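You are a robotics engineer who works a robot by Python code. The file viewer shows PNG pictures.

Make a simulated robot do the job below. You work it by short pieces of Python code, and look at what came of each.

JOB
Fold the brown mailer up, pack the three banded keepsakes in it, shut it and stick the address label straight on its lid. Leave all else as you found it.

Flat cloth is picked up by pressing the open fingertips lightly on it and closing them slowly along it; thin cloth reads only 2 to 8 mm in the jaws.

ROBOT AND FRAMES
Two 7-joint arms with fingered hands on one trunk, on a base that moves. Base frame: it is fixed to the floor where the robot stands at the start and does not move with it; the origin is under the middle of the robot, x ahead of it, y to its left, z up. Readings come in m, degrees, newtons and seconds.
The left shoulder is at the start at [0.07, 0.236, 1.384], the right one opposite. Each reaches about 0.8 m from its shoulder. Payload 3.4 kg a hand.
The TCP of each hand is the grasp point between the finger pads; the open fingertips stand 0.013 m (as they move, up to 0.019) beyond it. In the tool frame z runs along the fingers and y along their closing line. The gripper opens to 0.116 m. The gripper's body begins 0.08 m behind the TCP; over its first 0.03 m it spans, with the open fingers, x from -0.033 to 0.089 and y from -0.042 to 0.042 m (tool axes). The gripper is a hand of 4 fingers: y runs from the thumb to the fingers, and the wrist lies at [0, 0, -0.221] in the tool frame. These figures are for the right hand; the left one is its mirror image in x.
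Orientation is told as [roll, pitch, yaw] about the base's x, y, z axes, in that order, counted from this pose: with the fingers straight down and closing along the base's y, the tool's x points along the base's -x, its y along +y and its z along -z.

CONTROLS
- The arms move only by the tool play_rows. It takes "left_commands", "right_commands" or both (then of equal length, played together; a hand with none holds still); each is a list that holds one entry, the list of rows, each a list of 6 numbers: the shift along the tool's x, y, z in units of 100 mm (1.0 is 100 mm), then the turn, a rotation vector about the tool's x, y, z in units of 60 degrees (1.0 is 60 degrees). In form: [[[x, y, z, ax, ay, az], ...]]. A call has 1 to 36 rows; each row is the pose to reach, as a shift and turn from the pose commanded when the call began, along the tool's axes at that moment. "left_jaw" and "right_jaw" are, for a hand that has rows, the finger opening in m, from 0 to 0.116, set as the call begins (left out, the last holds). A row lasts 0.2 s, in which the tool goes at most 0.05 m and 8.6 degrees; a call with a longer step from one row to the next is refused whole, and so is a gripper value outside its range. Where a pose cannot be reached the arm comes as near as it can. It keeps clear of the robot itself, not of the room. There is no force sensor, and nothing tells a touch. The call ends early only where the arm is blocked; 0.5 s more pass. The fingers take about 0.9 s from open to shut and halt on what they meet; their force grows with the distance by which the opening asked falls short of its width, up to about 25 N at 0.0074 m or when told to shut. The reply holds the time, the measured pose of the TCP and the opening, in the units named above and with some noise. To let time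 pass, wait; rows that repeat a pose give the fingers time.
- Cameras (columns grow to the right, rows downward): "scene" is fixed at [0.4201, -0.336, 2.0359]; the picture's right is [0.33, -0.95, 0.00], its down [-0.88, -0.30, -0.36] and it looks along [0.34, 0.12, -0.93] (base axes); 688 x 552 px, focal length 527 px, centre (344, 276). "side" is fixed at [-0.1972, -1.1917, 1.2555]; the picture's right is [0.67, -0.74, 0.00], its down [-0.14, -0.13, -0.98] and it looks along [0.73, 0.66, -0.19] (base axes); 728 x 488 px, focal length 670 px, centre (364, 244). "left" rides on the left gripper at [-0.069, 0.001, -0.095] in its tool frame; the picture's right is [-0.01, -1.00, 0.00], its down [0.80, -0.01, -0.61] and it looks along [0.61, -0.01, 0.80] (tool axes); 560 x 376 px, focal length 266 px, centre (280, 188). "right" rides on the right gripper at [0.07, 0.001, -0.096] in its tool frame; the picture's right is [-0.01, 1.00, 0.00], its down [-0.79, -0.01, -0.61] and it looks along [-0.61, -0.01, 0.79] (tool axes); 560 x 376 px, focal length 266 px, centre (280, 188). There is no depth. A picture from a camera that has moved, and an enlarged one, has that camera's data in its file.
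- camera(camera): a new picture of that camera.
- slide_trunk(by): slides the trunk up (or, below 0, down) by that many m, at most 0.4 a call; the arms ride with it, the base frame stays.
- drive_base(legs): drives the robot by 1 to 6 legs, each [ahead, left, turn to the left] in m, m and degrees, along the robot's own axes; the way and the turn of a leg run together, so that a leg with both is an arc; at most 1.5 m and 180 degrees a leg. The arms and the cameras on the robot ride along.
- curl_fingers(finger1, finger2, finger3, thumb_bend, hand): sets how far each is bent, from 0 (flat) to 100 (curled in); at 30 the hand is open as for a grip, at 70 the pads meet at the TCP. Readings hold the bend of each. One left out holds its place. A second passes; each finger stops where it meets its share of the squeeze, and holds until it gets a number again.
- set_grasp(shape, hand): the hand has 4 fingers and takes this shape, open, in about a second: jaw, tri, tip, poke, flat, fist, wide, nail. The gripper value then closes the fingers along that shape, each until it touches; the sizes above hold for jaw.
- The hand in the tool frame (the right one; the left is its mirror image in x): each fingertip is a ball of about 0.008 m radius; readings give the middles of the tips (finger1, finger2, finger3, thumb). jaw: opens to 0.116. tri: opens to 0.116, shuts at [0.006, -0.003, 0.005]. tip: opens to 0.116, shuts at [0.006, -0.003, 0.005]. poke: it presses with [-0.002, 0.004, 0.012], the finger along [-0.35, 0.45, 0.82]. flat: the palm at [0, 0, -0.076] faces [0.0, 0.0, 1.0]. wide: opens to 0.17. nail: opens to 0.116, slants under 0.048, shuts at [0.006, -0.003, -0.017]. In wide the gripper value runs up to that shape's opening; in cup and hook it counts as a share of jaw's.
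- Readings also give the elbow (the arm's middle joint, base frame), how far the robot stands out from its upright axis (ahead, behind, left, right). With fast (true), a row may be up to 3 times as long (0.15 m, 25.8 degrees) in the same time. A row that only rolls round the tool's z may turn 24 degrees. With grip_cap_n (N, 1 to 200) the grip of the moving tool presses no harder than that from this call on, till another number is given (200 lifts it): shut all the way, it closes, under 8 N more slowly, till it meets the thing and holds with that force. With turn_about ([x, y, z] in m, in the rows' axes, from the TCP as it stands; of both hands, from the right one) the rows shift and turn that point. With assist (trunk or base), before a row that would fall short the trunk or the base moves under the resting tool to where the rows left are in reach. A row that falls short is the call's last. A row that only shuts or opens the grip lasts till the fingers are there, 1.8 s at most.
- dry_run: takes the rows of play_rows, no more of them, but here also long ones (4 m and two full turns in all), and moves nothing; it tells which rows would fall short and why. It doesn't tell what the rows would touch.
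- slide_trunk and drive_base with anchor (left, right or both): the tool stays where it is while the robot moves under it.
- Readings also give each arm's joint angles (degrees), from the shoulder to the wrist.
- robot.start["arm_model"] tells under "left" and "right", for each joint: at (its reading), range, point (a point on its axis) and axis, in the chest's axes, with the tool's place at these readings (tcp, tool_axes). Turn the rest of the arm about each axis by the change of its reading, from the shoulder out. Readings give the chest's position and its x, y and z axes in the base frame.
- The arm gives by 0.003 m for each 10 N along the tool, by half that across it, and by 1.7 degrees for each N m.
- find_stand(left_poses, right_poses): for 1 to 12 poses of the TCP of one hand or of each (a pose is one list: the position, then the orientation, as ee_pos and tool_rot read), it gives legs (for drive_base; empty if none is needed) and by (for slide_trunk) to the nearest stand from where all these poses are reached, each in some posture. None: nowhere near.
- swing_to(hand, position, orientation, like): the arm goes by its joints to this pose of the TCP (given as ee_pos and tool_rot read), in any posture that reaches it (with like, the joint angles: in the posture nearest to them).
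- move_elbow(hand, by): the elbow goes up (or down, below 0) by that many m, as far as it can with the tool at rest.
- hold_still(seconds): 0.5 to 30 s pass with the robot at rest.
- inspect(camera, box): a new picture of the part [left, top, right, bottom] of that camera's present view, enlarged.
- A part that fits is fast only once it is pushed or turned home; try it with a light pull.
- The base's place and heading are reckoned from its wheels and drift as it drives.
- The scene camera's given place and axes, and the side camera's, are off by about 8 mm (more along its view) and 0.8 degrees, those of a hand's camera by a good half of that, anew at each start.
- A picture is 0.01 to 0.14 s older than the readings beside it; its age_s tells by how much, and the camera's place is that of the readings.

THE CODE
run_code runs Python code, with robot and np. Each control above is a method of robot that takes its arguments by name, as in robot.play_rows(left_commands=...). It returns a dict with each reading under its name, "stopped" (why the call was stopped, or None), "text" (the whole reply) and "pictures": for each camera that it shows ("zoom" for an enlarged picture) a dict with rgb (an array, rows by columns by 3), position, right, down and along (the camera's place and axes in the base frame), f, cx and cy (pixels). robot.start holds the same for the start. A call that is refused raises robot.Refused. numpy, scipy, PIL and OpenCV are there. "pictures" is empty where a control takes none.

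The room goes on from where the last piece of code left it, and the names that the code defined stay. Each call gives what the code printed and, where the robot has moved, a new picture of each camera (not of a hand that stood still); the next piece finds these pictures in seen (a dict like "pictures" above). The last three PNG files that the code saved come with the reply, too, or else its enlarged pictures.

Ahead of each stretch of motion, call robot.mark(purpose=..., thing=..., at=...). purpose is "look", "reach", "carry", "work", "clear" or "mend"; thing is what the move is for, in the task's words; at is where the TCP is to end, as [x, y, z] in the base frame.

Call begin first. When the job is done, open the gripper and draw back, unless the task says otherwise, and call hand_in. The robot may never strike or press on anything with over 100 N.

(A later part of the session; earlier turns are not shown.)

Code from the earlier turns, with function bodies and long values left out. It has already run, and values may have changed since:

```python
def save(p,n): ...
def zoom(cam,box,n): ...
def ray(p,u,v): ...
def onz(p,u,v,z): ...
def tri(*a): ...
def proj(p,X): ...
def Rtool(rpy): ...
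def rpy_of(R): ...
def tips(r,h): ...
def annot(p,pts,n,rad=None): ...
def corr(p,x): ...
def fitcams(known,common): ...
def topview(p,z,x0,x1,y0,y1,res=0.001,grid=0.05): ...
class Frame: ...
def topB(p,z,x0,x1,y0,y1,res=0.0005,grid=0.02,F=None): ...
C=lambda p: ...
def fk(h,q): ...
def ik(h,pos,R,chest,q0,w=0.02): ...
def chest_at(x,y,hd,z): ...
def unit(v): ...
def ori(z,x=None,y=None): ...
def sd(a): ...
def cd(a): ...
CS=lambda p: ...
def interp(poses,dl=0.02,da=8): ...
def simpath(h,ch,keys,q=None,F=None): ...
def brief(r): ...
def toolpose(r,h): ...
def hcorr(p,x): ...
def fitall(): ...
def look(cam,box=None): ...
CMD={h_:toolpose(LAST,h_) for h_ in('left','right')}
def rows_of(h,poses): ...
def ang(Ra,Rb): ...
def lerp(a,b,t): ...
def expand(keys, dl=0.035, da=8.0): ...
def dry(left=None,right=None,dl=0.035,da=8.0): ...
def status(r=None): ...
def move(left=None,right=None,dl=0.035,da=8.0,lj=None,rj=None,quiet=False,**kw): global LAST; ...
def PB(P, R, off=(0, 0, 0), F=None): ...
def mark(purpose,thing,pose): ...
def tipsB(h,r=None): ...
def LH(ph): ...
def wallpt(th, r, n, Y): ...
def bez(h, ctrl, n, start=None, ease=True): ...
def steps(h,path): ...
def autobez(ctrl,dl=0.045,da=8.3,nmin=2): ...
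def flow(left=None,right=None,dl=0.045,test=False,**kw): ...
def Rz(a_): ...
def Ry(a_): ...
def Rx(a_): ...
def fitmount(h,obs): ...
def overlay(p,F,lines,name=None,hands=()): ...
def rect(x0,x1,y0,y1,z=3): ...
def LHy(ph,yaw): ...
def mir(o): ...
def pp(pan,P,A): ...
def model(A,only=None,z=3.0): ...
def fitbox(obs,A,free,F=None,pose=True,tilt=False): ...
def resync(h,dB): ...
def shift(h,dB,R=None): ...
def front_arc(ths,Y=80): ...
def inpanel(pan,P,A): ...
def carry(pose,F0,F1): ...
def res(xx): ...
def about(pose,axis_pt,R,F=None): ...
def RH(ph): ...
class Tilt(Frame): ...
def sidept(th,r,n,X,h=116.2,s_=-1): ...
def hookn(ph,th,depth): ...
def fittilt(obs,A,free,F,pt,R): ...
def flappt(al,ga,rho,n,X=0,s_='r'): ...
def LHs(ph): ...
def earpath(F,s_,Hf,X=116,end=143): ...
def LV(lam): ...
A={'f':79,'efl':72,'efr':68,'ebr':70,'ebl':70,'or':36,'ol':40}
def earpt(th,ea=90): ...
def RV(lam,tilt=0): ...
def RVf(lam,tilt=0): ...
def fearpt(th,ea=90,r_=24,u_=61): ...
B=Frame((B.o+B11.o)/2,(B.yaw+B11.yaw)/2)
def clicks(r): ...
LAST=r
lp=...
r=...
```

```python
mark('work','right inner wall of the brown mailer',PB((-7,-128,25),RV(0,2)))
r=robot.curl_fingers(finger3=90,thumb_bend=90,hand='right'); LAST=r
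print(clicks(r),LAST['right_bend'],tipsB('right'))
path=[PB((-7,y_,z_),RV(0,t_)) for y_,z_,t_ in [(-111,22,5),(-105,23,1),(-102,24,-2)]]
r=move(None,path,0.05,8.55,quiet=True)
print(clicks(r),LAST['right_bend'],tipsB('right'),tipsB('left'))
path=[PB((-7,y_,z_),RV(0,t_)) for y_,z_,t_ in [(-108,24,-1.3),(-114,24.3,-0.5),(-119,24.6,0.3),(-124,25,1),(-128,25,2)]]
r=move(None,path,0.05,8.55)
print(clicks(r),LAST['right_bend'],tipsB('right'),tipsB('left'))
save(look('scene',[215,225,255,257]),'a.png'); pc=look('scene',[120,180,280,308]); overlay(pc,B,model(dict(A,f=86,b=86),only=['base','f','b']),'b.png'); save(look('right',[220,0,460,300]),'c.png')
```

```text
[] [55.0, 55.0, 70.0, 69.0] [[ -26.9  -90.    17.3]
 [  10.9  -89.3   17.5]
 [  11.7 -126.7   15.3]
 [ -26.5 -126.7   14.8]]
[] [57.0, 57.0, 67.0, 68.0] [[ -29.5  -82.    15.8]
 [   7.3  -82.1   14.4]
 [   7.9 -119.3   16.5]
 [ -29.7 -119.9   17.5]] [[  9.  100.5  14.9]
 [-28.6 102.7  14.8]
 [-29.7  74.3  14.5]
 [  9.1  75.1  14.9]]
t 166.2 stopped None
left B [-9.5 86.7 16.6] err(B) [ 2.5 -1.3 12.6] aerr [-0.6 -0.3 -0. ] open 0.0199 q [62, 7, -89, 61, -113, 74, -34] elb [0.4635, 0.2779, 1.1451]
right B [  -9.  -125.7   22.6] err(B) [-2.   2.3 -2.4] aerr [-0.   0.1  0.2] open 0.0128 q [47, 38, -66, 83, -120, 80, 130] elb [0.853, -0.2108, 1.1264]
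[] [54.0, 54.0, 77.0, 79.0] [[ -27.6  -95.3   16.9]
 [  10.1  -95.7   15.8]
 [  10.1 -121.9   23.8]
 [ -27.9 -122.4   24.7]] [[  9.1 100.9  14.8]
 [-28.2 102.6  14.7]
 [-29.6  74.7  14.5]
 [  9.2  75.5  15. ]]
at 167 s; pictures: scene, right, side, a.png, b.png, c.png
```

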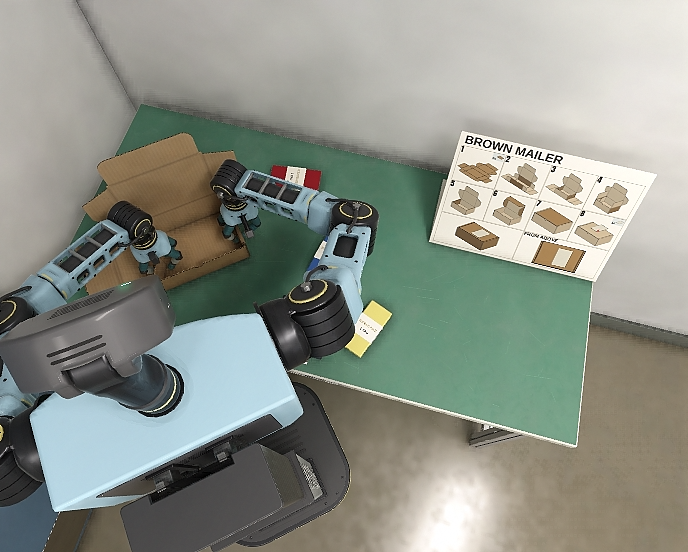

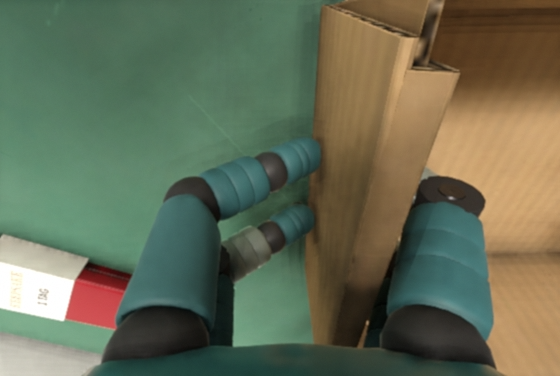

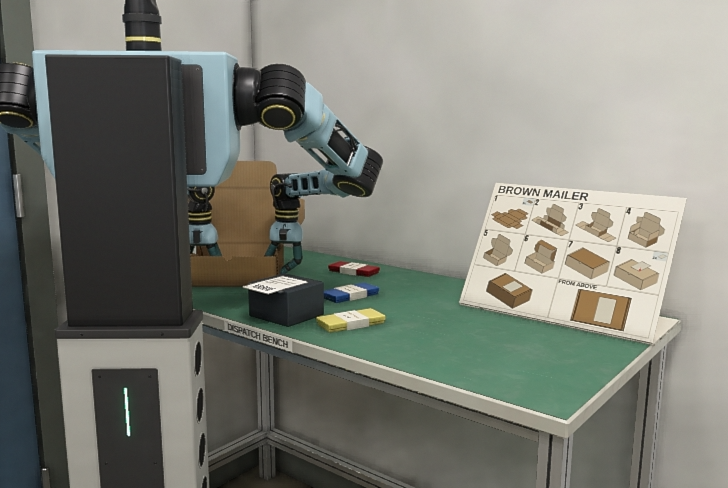

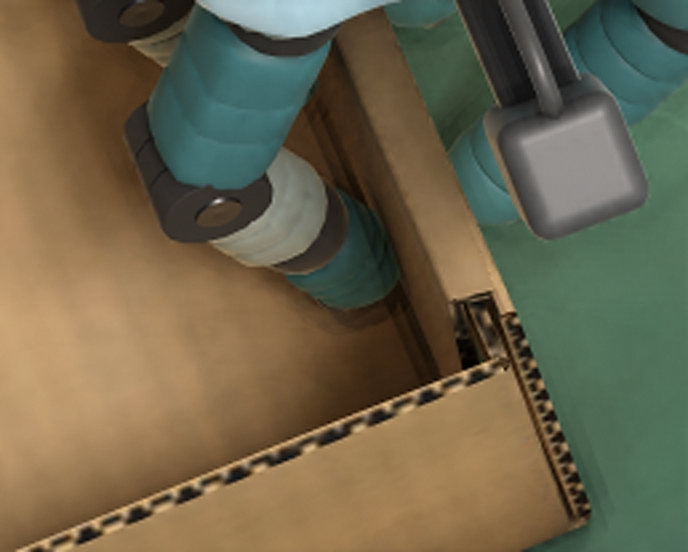

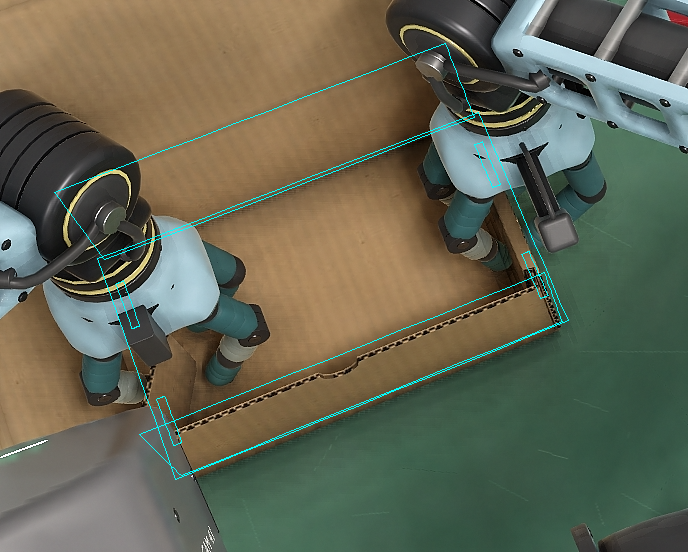

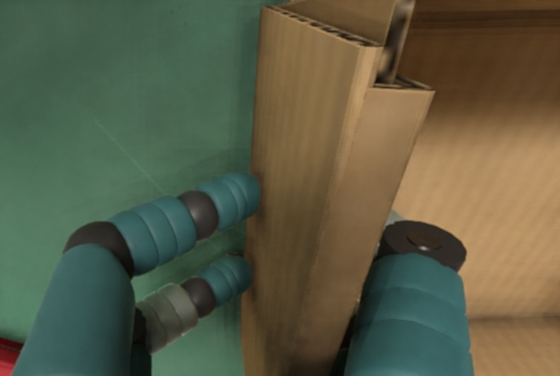

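```python
c0=CMD['right']
path=[]
for k_ in (1,2,3):
    q_=about(c0,(0,-110,86),Rx(-2.0*k_)); path.append((q_[0]+B.R@np.array([0,-0.4*k_,0.5*k_])/1000,q_[1]))
mark('work','right inner wall of the brown mailer',path[-1])
r=move(None,path,0.05,8.55)
print(r['text'][:200]); print(clicks(r),LAST['right_bend'],tipsB('right'),tipsB('left'))
save(look('scene',[215,225,255,257]),'a.png'); save(look('side',[240,232,300,272]),'b.png'); save(look('right',[220,0,460,300]),'c.png')
```

```text
t 167.8 stopped None
left B [-9.6 86.6 16.7] err(B) [ 2.4 -1.4 12.7] aerr [-0.7 -0.3 -0.1] open 0.0199 q [62, 7, -89, 61, -113, 74, -34] elb [0.4635, 0.2779, 1.1451]
right B [  -9.4 -130.9   26.6] err(B) [-2.4  4.6 -2.1] aerr [0.3 0.  0.2] open 0.0099 q [48, 37, -68, 83, -124, 84, 133] elb [0.8525, -0.2035, 1.1296]
t: 167.8
left_ee_pos: [0.753, 0.2414, 0.8347]
left_tool_rot: [-0.7, -0.3, 43.7]
left_opening: 0.0199
left_shape: jaw
left_bend: [67.0, 66.0, 68.0, 65.0]
left_fingertips: [[-0.0186, 0.0142, 0.0017], [0
[] [53.0, 53.0, 80.0, 82.0] [[ -28.1  -99.7   17.5]
 [  10.   -99.6   16.5]
 [   9.9 -122.    32.1]
 [ -28.8 -121.    31.2]] [[  9.1 100.8  14.9]
 [-28.2 102.6  14.8]
 [-28.9  73.4  15.3]
 [  9.1  75.4  15.1]]
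at 168 s; pictures: scene, right, side, a.png, b.png, c.png
```

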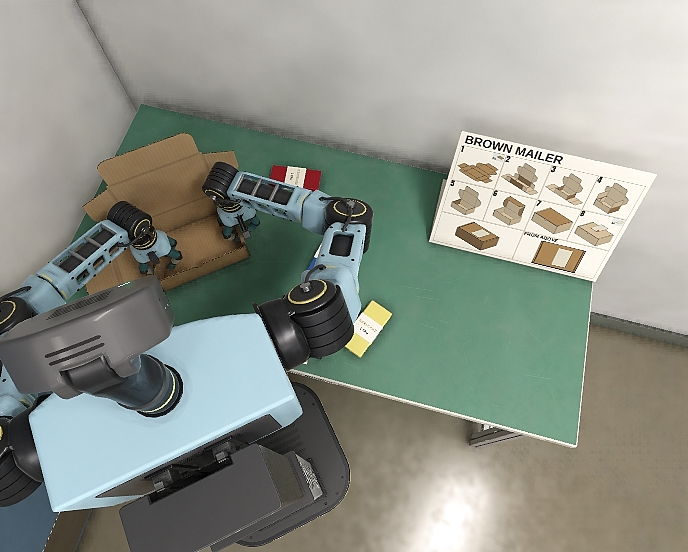

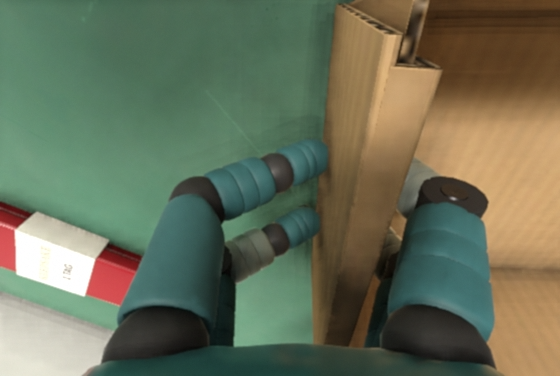

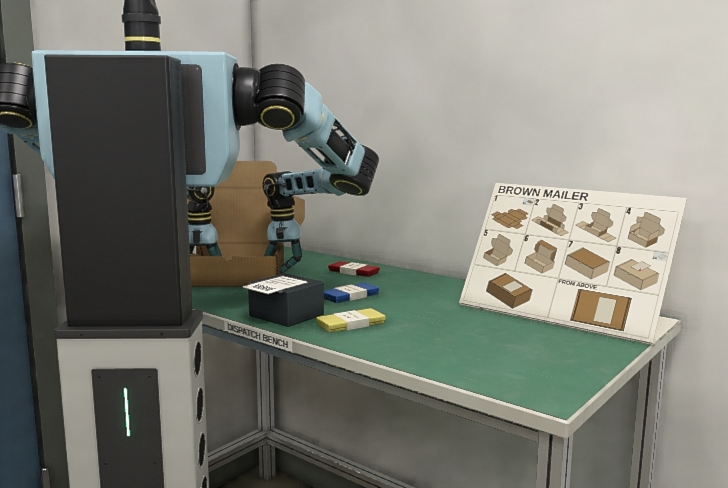

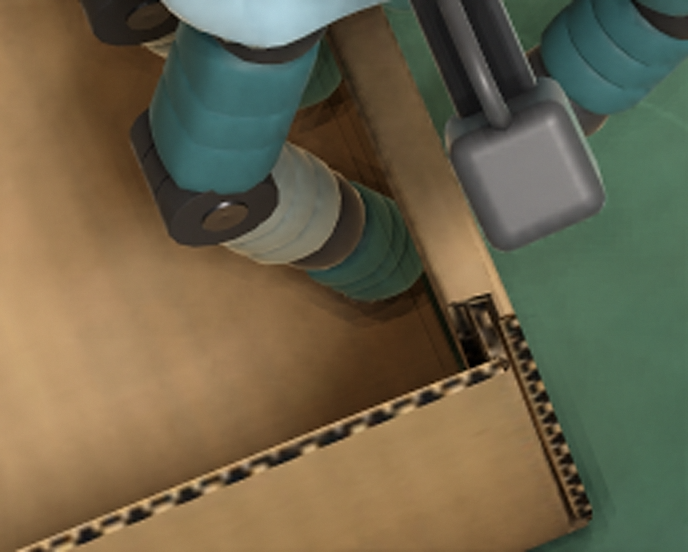

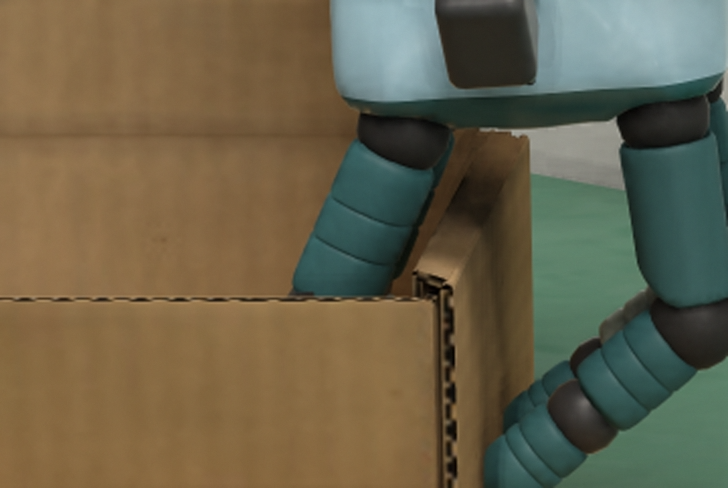

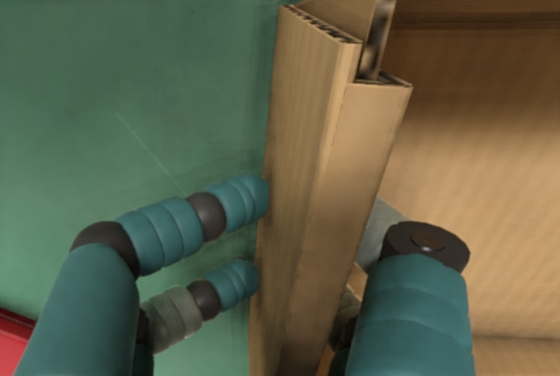

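```python
c0=CMD['right']
path=[PB((-7,y_,z_),RV(0,t_)) for y_,z_,t_ in [(-131,26,-4),(-127,23,-3.5),(-124,20.5,-3)]]
mark('work','right inner wall of the brown mailer',path[-1])
r=move(None,path,0.05,8.55)
print(clicks(r),LAST['right_bend'],tipsB('right'),tipsB('left'))
save(look('scene',[215,225,255,257]),'a.png'); save(look('side',[240,232,300,272]),'b.png'); save(look('right',[220,0,460,300]),'c.png')
```

```text
t 169.2 stopped None
left B [-9.6 86.1 16.6] err(B) [ 2.4 -1.9 12.6] aerr [-0.2 -0.3 -0.1] open 0.0197 q [62, 6, -89, 60, -113, 74, -34] elb [0.4643, 0.277, 1.1472]
right B [  -8.7 -128.5   24.7] err(B) [-1.7 -4.5  4.2] aerr [ 0.4 -0.2  0.1] open 0.0089 q [48, 36, -67, 82, -124, 83, 133] elb [0.8546, -0.2023, 1.1255]
[] [54.0, 54.0, 80.0, 81.0] [[ -28.1  -98.9   16.5]
 [  10.4  -97.9   15.2]
 [  10.7 -118.2   31.8]
 [ -28.1 -118.6   29.4]] [[  9.4  99.6  13.6]
 [-28.6 102.   14.6]
 [-28.4  74.6  14.9]
 [  9.1  74.9  14.9]]
at 169 s; pictures: scene, side, a.png, b.png, c.png
```

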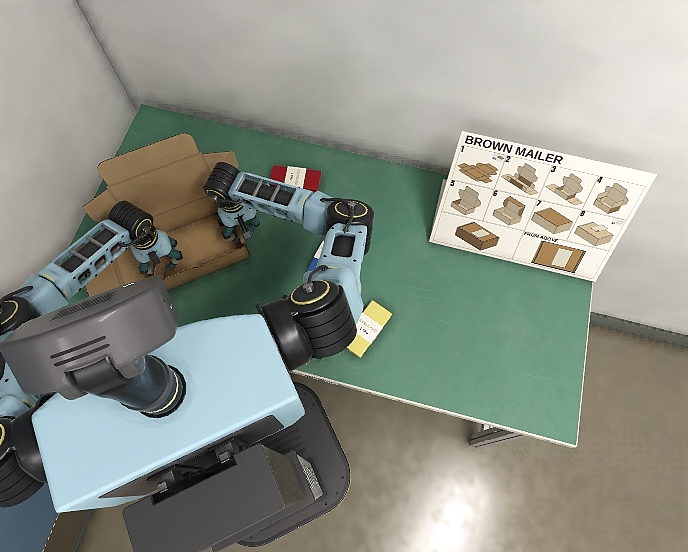

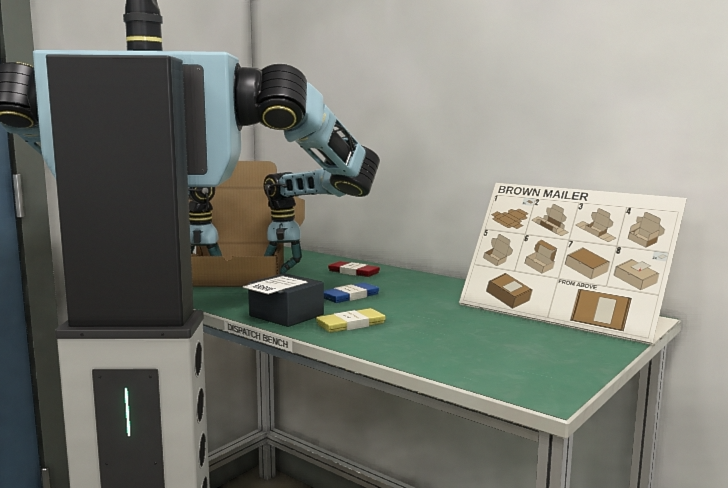

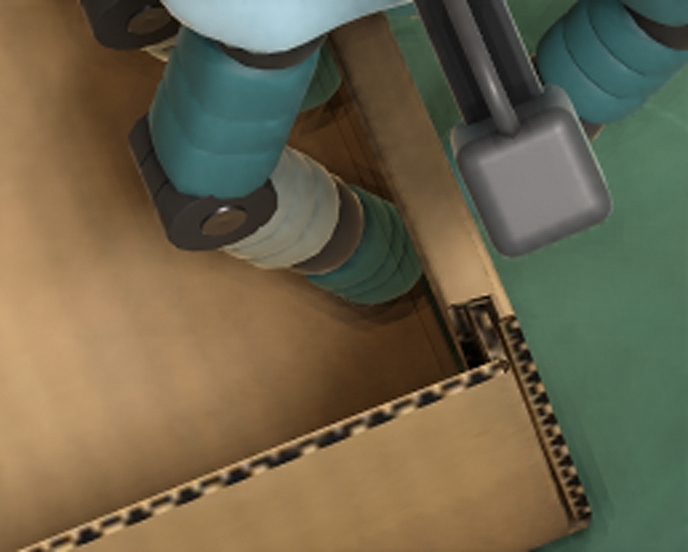

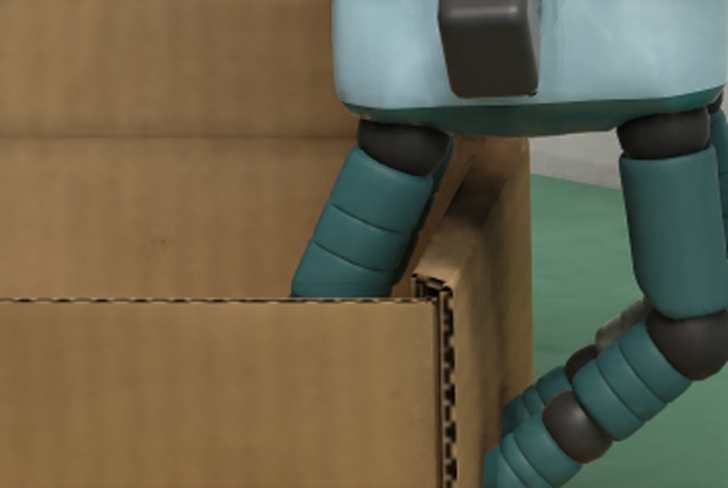

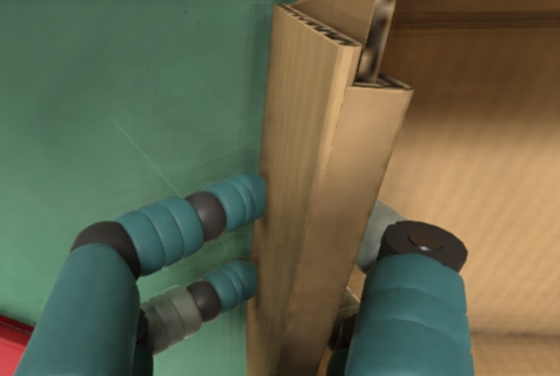

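```python
mark('work','right inner wall of the brown mailer',PB((-7,-129,23),RV(0,-3)))
r=move(None,[PB((-7,-129,23),RV(0,-3))],0.05,8.55,quiet=True)
b_=r['right_bend']; print(b_)
r=robot.curl_fingers(finger1=54,finger2=54,finger3=80,thumb_bend=80,hand='right'); LAST=r
print(clicks(r),LAST['right_bend'],tipsB('right'),tipsB('left')); status()
save(look('scene',[215,225,255,257]),'a.png'); save(look('side',[240,232,300,272]),'b.png'); pc=look('scene',[120,180,280,308]); save(pc,'c.png')
```

```text
[54.0, 54.0, 80.0, 81.0]
[] [54.0, 54.0, 80.0, 80.0] [[ -28.1  -97.3   15.4]
 [   9.4  -97.2   15.3]
 [   9.1 -120.3   28.6]
 [ -28.2 -121.1   24.6]] [[  8.9 100.7  14.8]
 [-28.8 100.6  14.2]
 [-28.4  74.6  15.1]
 [  9.1  75.   15.1]]
t 171.4 stopped None
left B [-9.6 86.2 16.7] err(B) [ 2.4 -1.8 12.7] aerr [-0.3 -0.3 -0.1] open 0.0197 q [62, 7, -89, 61, -113, 74, -34] elb [0.4622, 0.2777, 1.1449]
right B [  -9.2 -127.7   22.2] err(B) [-2.2  1.3 -0.8] aerr [-0.3 -0.1 -0.2] open 0.0112 q [48, 36, -68, 82, -124, 83, 134] elb [0.8531, -0.1998, 1.1245]
at 171 s; pictures: scene, side, a.png, b.png, c.png
```

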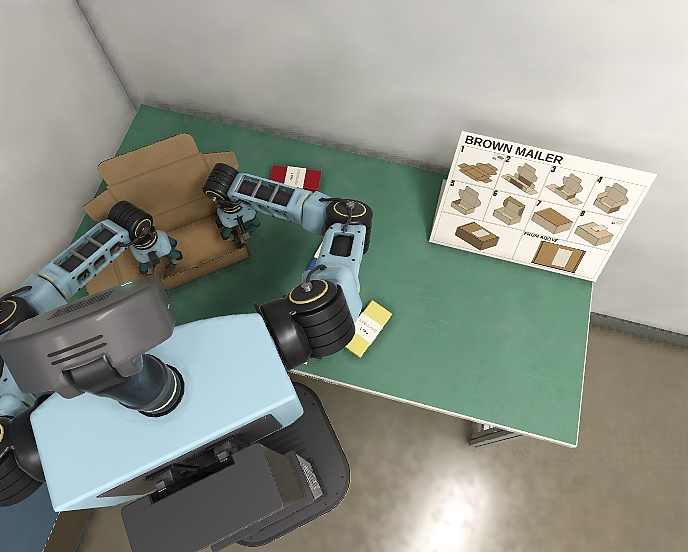

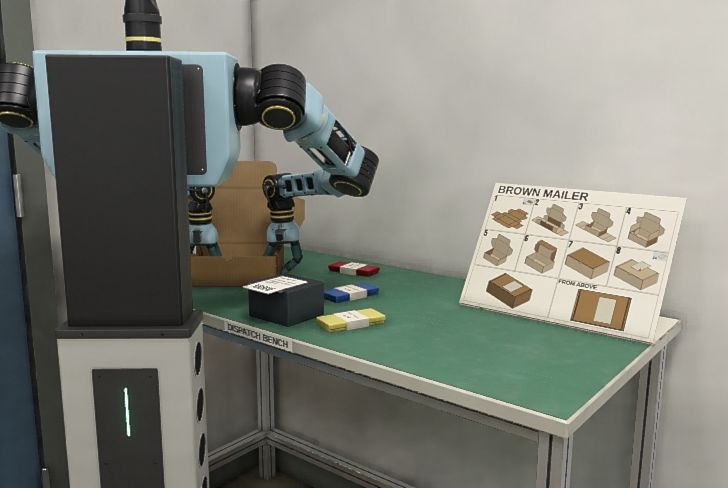

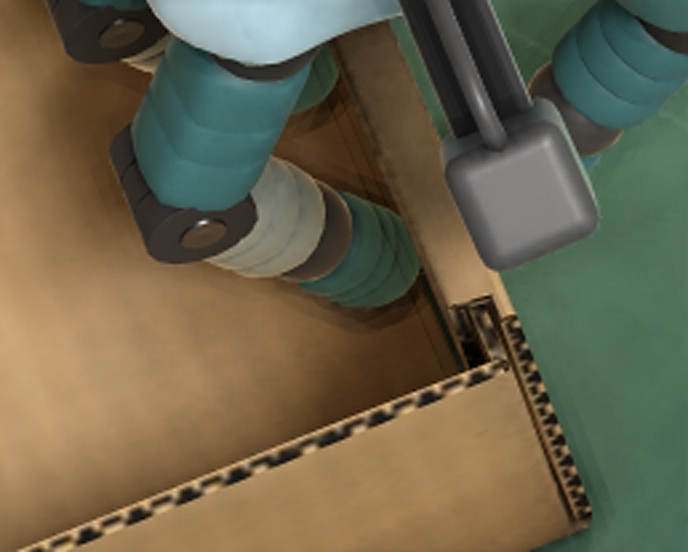

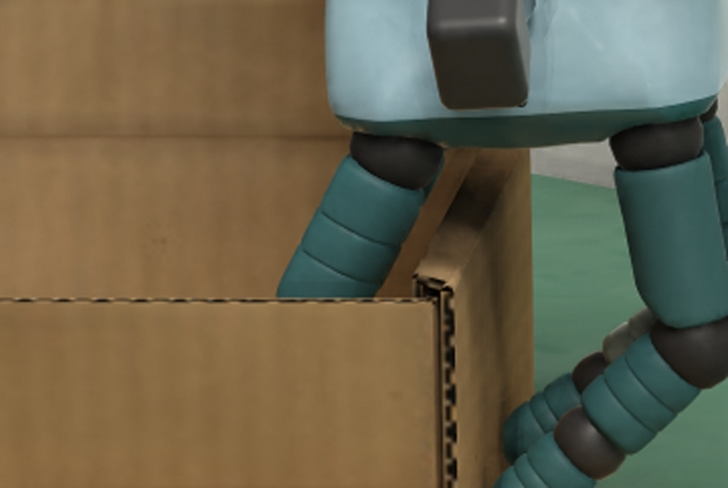

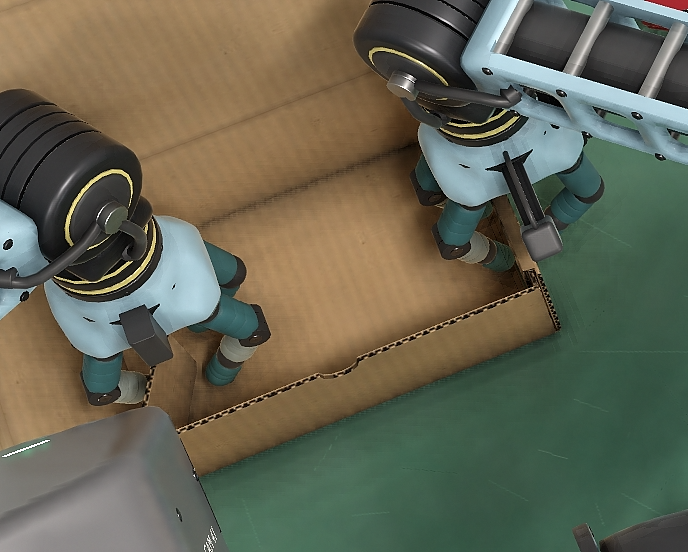

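```python
ps2=look('scene',[80,120,290,288]); save(ps2,'a.png'); pd=look('side',[185,220,305,300]); save(pd,'b.png'); pl=look('left'); save(pl,'c.png')
```

```text
at 171 s; pictures: a.png, b.png, c.png
```

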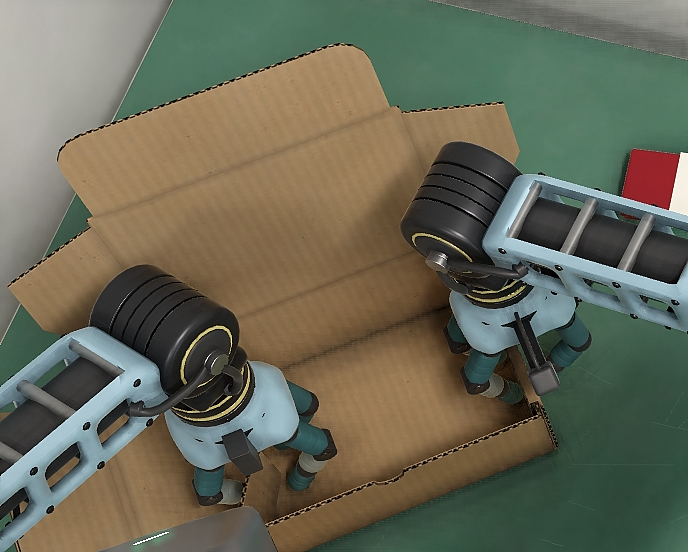

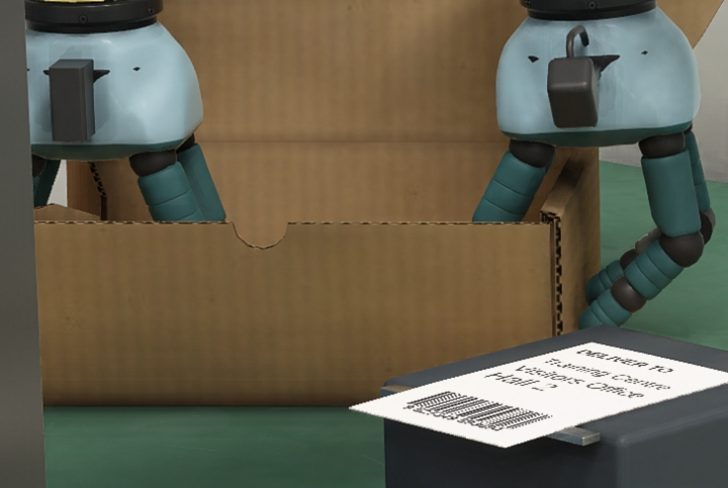

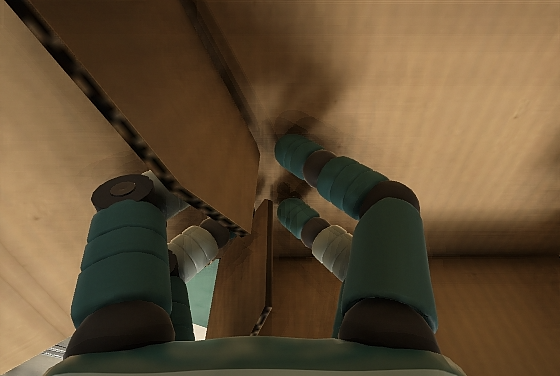

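```python
A.update({'or':90,'sr':66,'ir':114})
obs=[(pc,'or',(-77.4,-119.5,1.5),(558,329)),(pc,'or',(-77.4,-198,1.5),(539,274)),(pc,'f',(-155,11,1.5),(316,375)),(pc,'f',(-155,-11,1.5),(357,361)),(pc,'f',(-155,-116.2,1.5),(535,287)),
(pd,'f',(-155,11,1.5),(234,223)),(pd,'f',(-155,-11,1.5),(288,223)),(pd,'f',(-155,-116.2,1.5),(551,224)),(pd,'or',(-77.4,-198,1.5),(558,219)),
(ps2,'dr',(272.8,-177.3,3),(502,104)),(ps2,'dl',(272.8,177.3,3),(9,286)),(ps2,'tuck',(303.5,-103.2,3),(391,106)),(ps2,'tuck',(303.5,103.2,3),(94,216))]
B12,A12=fitbox(obs,dict(A,f=82,b=84),['f','b'])
print(B12.o,B12.yaw)
print((B12.l(tips(LAST,'left'))*1000).round(1),(B12.l(tips(LAST,'right'))*1000).round(1))
overlay(pc,B12,model(A12),'a.png');overlay(ps2,B12,model(A12),'b.png');overlay(pl,B12,model(dict(A12,efl=118,ebl=112)),'c.png',hands=('left',))
```

```text
pose shift [-1.9  6.2  0.1] {'f': np.float64(83.9), 'b': np.float64(84.0)} res [ 1.4  0.5 -0.4 -0.5  1.6 -0.3  0.1 -1.1  1.6 -0.3 -1.  -0.1 -0.7 -0.1 -1.6 -0.3 -0.5 -0.2  1.2 -2.3 -2.6 -1.   0.2  2.   0.1  1. ]
[0.8142 0.1887 0.818 ] 43.90502869159545
[[ 10.9  94.4  14.8]
 [-26.8  94.4  14.2]
 [-26.4  68.5  15.1]
 [ 11.1  68.7  15.1]] [[ -26.4 -103.5   15.4]
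 [  11.1 -103.4   15.3]
 [  10.8 -126.5   28.6]
 [ -26.5 -127.3   24.6]]
at 171 s; pictures: a.png, b.png, c.png
```

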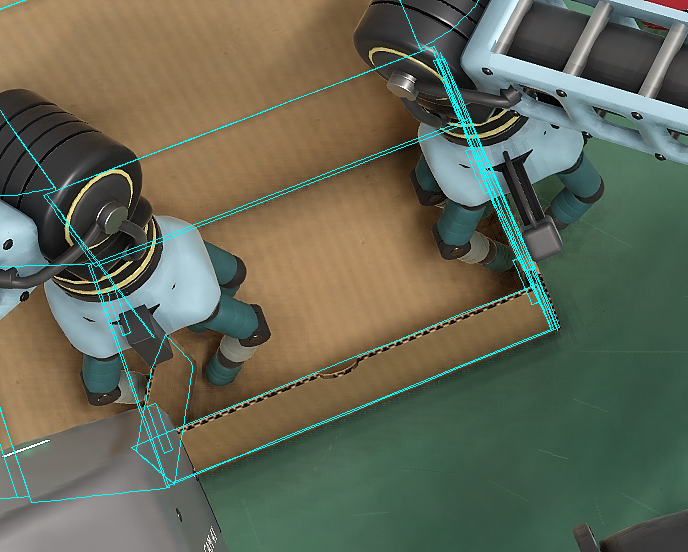

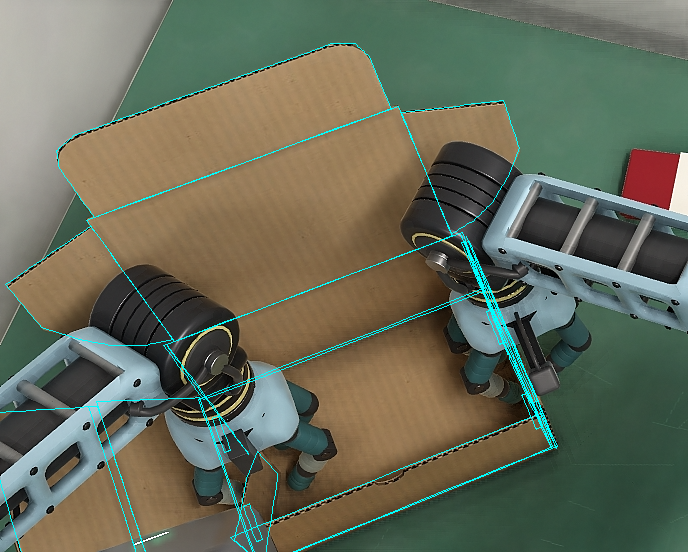

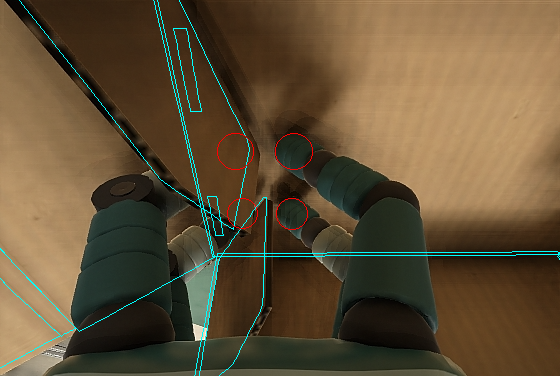

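```python
B=B12; A.update(A12)
mark('work','right inner wall of the brown mailer',CMD['right'])
r=robot.curl_fingers(finger1=50,finger2=50,hand='right'); LAST=r
print(clicks(r),LAST['right_bend'],tipsB('right'))
save(look('scene',[215,225,255,257]),'a.png'); save(look('side',[240,232,300,272]),'b.png')
```

```text
[] [50.0, 50.0, 80.0, 80.0] [[ -27.   -98.3   16. ]
 [  11.7  -99.2   14.9]
 [  11.9 -130.    31.1]
 [ -26.5 -129.3   25.1]]
at 174 s; pictures: scene, right, side, a.png, b.png
```

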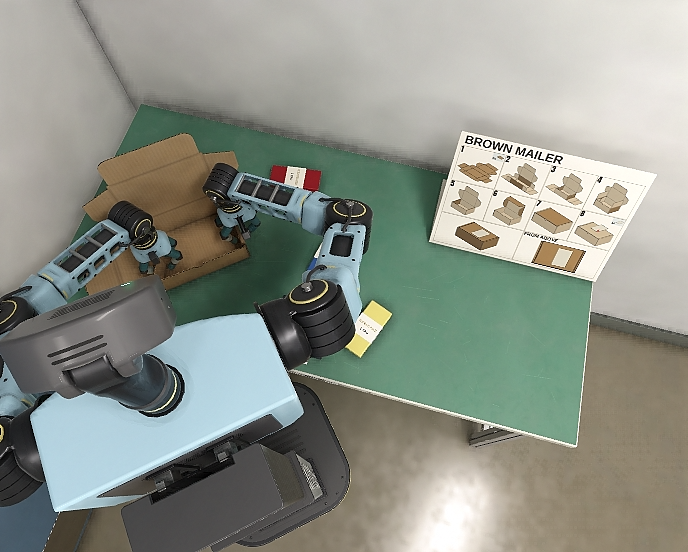

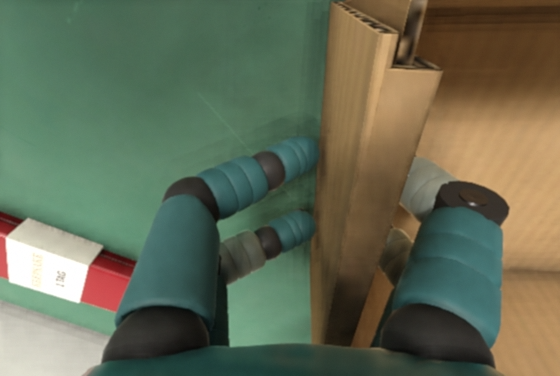

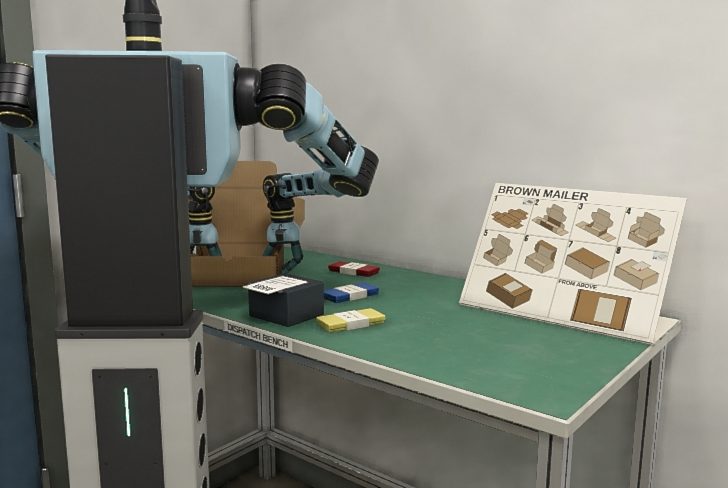

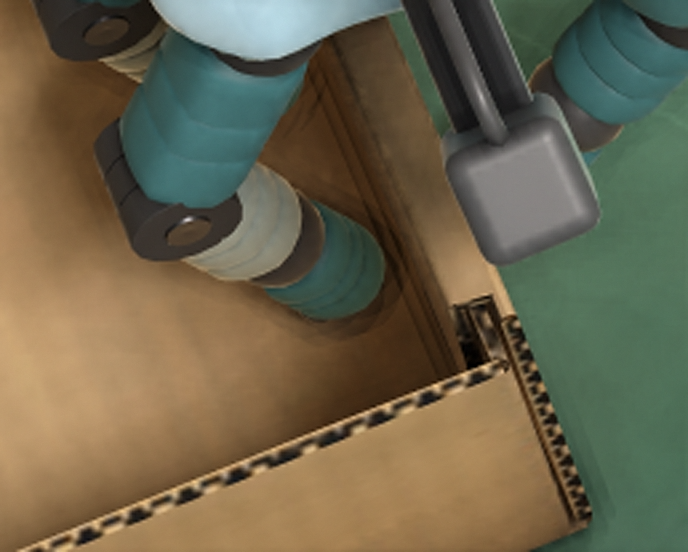

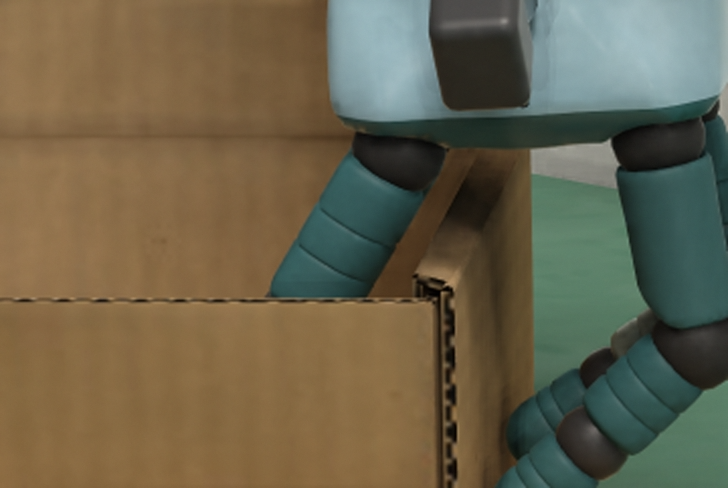

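```python
mark('work','top of the right side wall of the brown mailer',PB((-3,-115,4),RV(0)))
r=robot.curl_fingers(finger1=10,finger2=10,finger3=10,thumb_bend=10,hand='right'); LAST=r
print(clicks(r),LAST['right_bend'],r['right_fingertips'],tipsB('right'))
save(look('side',[225,225,315,285]),'a.png'); save(look('scene',[215,225,255,257]),'b.png')
```

```text
[] [27.0, 27.0, 46.0, 20.0] [[0.0188, 0.0684, 0.0006], [-0.0187, 0.0684, 0.0008], [-0.0189, -0.0433, 0.005], [0.0188, -0.0826, -0.0032]] [[ -25.8  -67.6   18.2]
 [  11.7  -67.8   18.1]
 [  11.3 -179.5   20.3]
 [ -26.6 -218.1   30.7]]
at 175 s; pictures: scene, right, side, a.png, b.png
```

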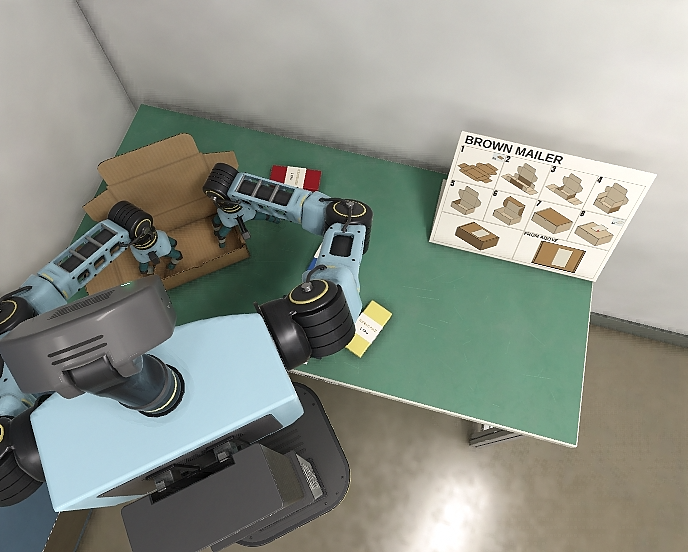

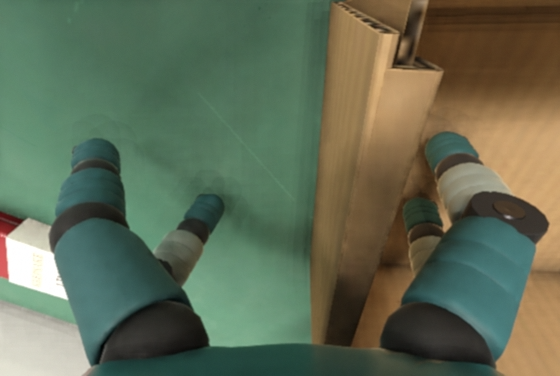

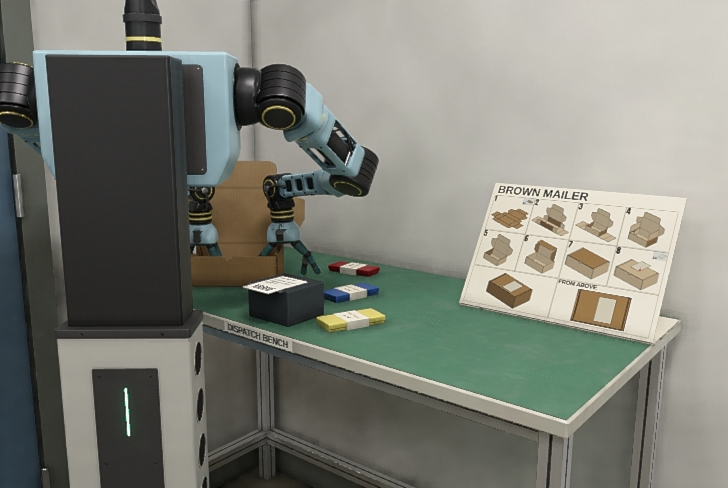

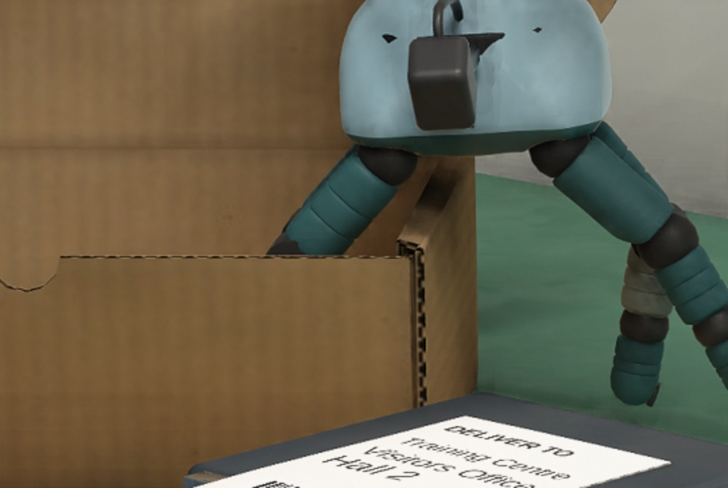

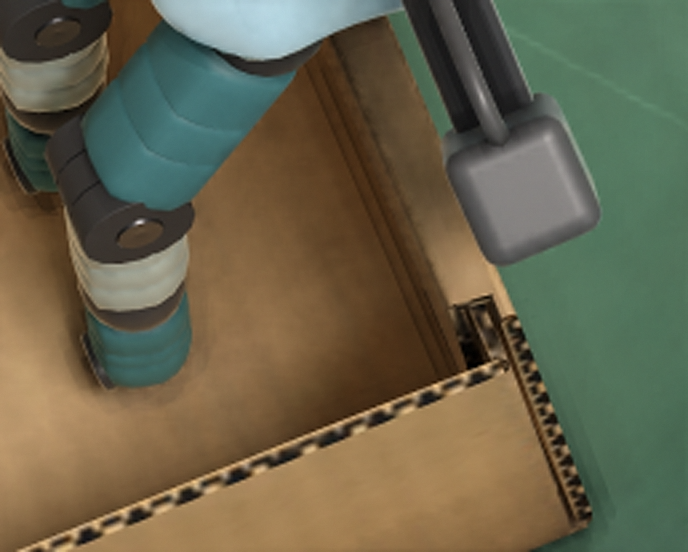

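```python
r=robot.camera(camera='right'); print(r['text'][:900]); print({k:v for k,v in r.items() if 'right' in k})
```

```text
taken
{}
at 175 s; pictures: none, as the robot has not moved
```

```python
path=[PB((-4,-124,23),RV(0,-1)),PB((-3,-115,21),RV(0))]
r=move(None,path,0.05,8.55)
print(clicks(r),LAST['right_bend'],r['right_fingertips'],tipsB('right'))
save(look('side',[225,225,315,285]),'a.png')
```

```text
t 176.2 stopped None
left B [-7.6 80.  16.7] err(B) [ 2.4 -1.8 12.7] aerr [-0.3 -0.3 -0.1] open 0.0197 q [62, 7, -89, 61, -113, 74, -34] elb [0.4622, 0.2777, 1.1449]
right B [  -4.  -115.7   20.7] err(B) [-1.  -0.7 -0.3] aerr [-0.1  0.  -0.3] open 0.1504 q [48, 34, -67, 81, -123, 82, 133] elb [0.8485, -0.1949, 1.1185]
[] [13.0, 13.0, 26.0, 15.0] [[0.0194, 0.0821, -0.0037], [-0.0189, 0.0818, -0.0028], [-0.0196, -0.0701, 0.0012], [0.0192, -0.0838, -0.005]] [[ -22.9  -33.5   24.3]
 [  15.4  -34.    23.4]
 [  15.3 -185.9   19.6]
 [ -23.6 -199.4   25.8]]
at 176 s; pictures: scene, right, side, a.png
```

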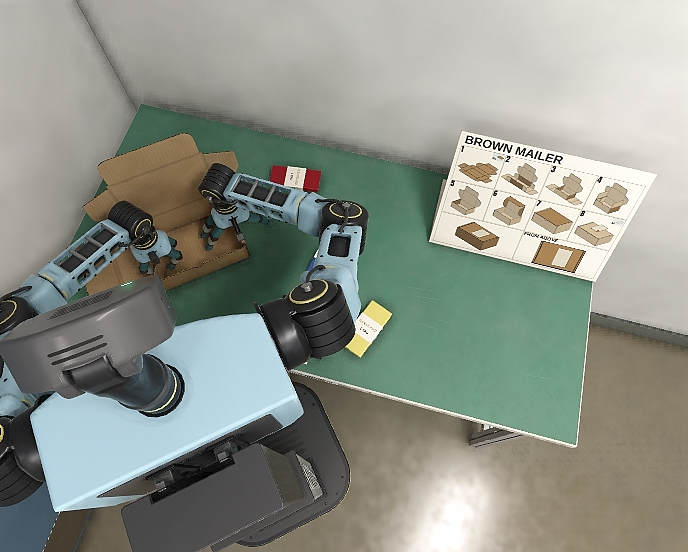

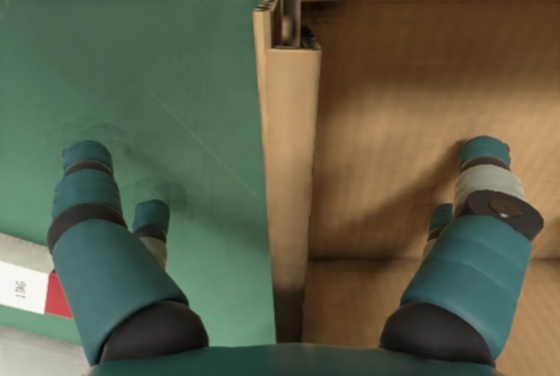

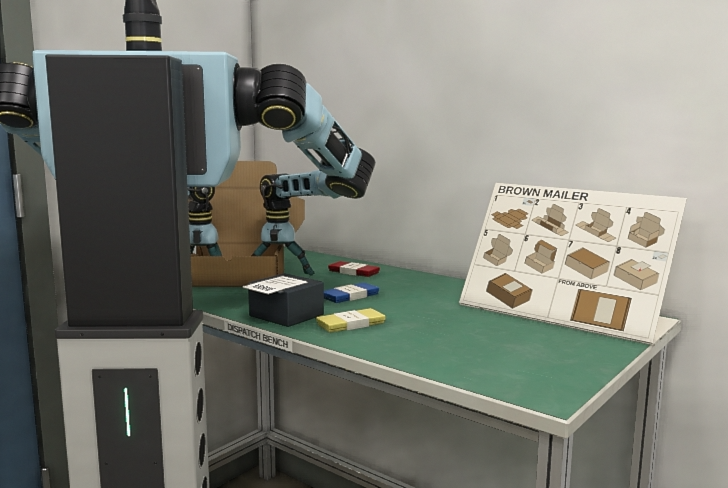

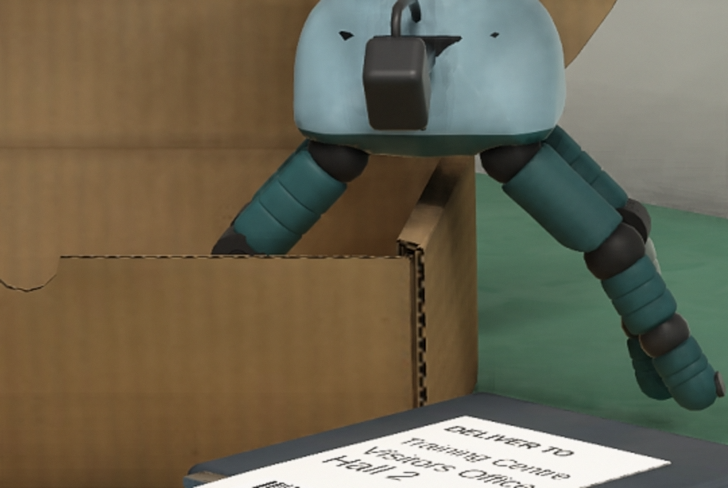

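```python
r=robot.set_grasp(shape='wide',hand='right'); LAST=r
print(r['right_fingertips'])
if max(t_[2] for t_ in r['right_fingertips'])<-0.009:
    path=[PB((-3,-115,z_),RV(0)) for z_ in (13,7,2,-3)]
    r=move(None,path,0.05,8.55)
    print(clicks(r),r['text'][:120],tipsB('right'))
save(look('side',[240,232,300,272]),'a.png'); save(look('right',[220,0,400,120]),'b.png'); pc=look('scene',[120,180,280,308]); overlay(pc,B,model(A,only=['base','f','b']),'c.png')
```

```text
[[0.0193, 0.0942, -0.0133], [-0.0183, 0.0942, -0.0131], [-0.0191, -0.091, -0.0112], [0.0187, -0.0931, -0.0126]]
t 178.4 stopped None
left B [-7.6 80.1 16.7] err(B) [ 2.4 -1.7 12.7] aerr [-0.3 -0.3 -0.1] open 0.0194 q [62, 6, -89, 60, -113, 74, -34] elb [0.4604, 0.2749, 1.1442]
right B [  -3.1 -114.2    1.5] err(B) [-0.1  0.8  4.5] aerr [ 0.1 -0.3 -0.2] open 0.1677 q [47, 32, -68, 77, -124, 79, 132] elb [0.8434, -0.1882, 1.1127]
[] t: 178.4
left_ee_pos: [0.7532, 0.2411, 0.8347]
left_tool_rot: [-0.3, -0.3, 43.7]
left_opening: 0.0194
left_shape: jaw
le [[ -22.1  -20.    14.9]
 [  16.2  -19.7   16.1]
 [  15.6 -205.3   12.6]
 [ -22.2 -207.3   13.8]]
at 178 s; pictures: scene, right, side, a.png, b.png, c.png
```

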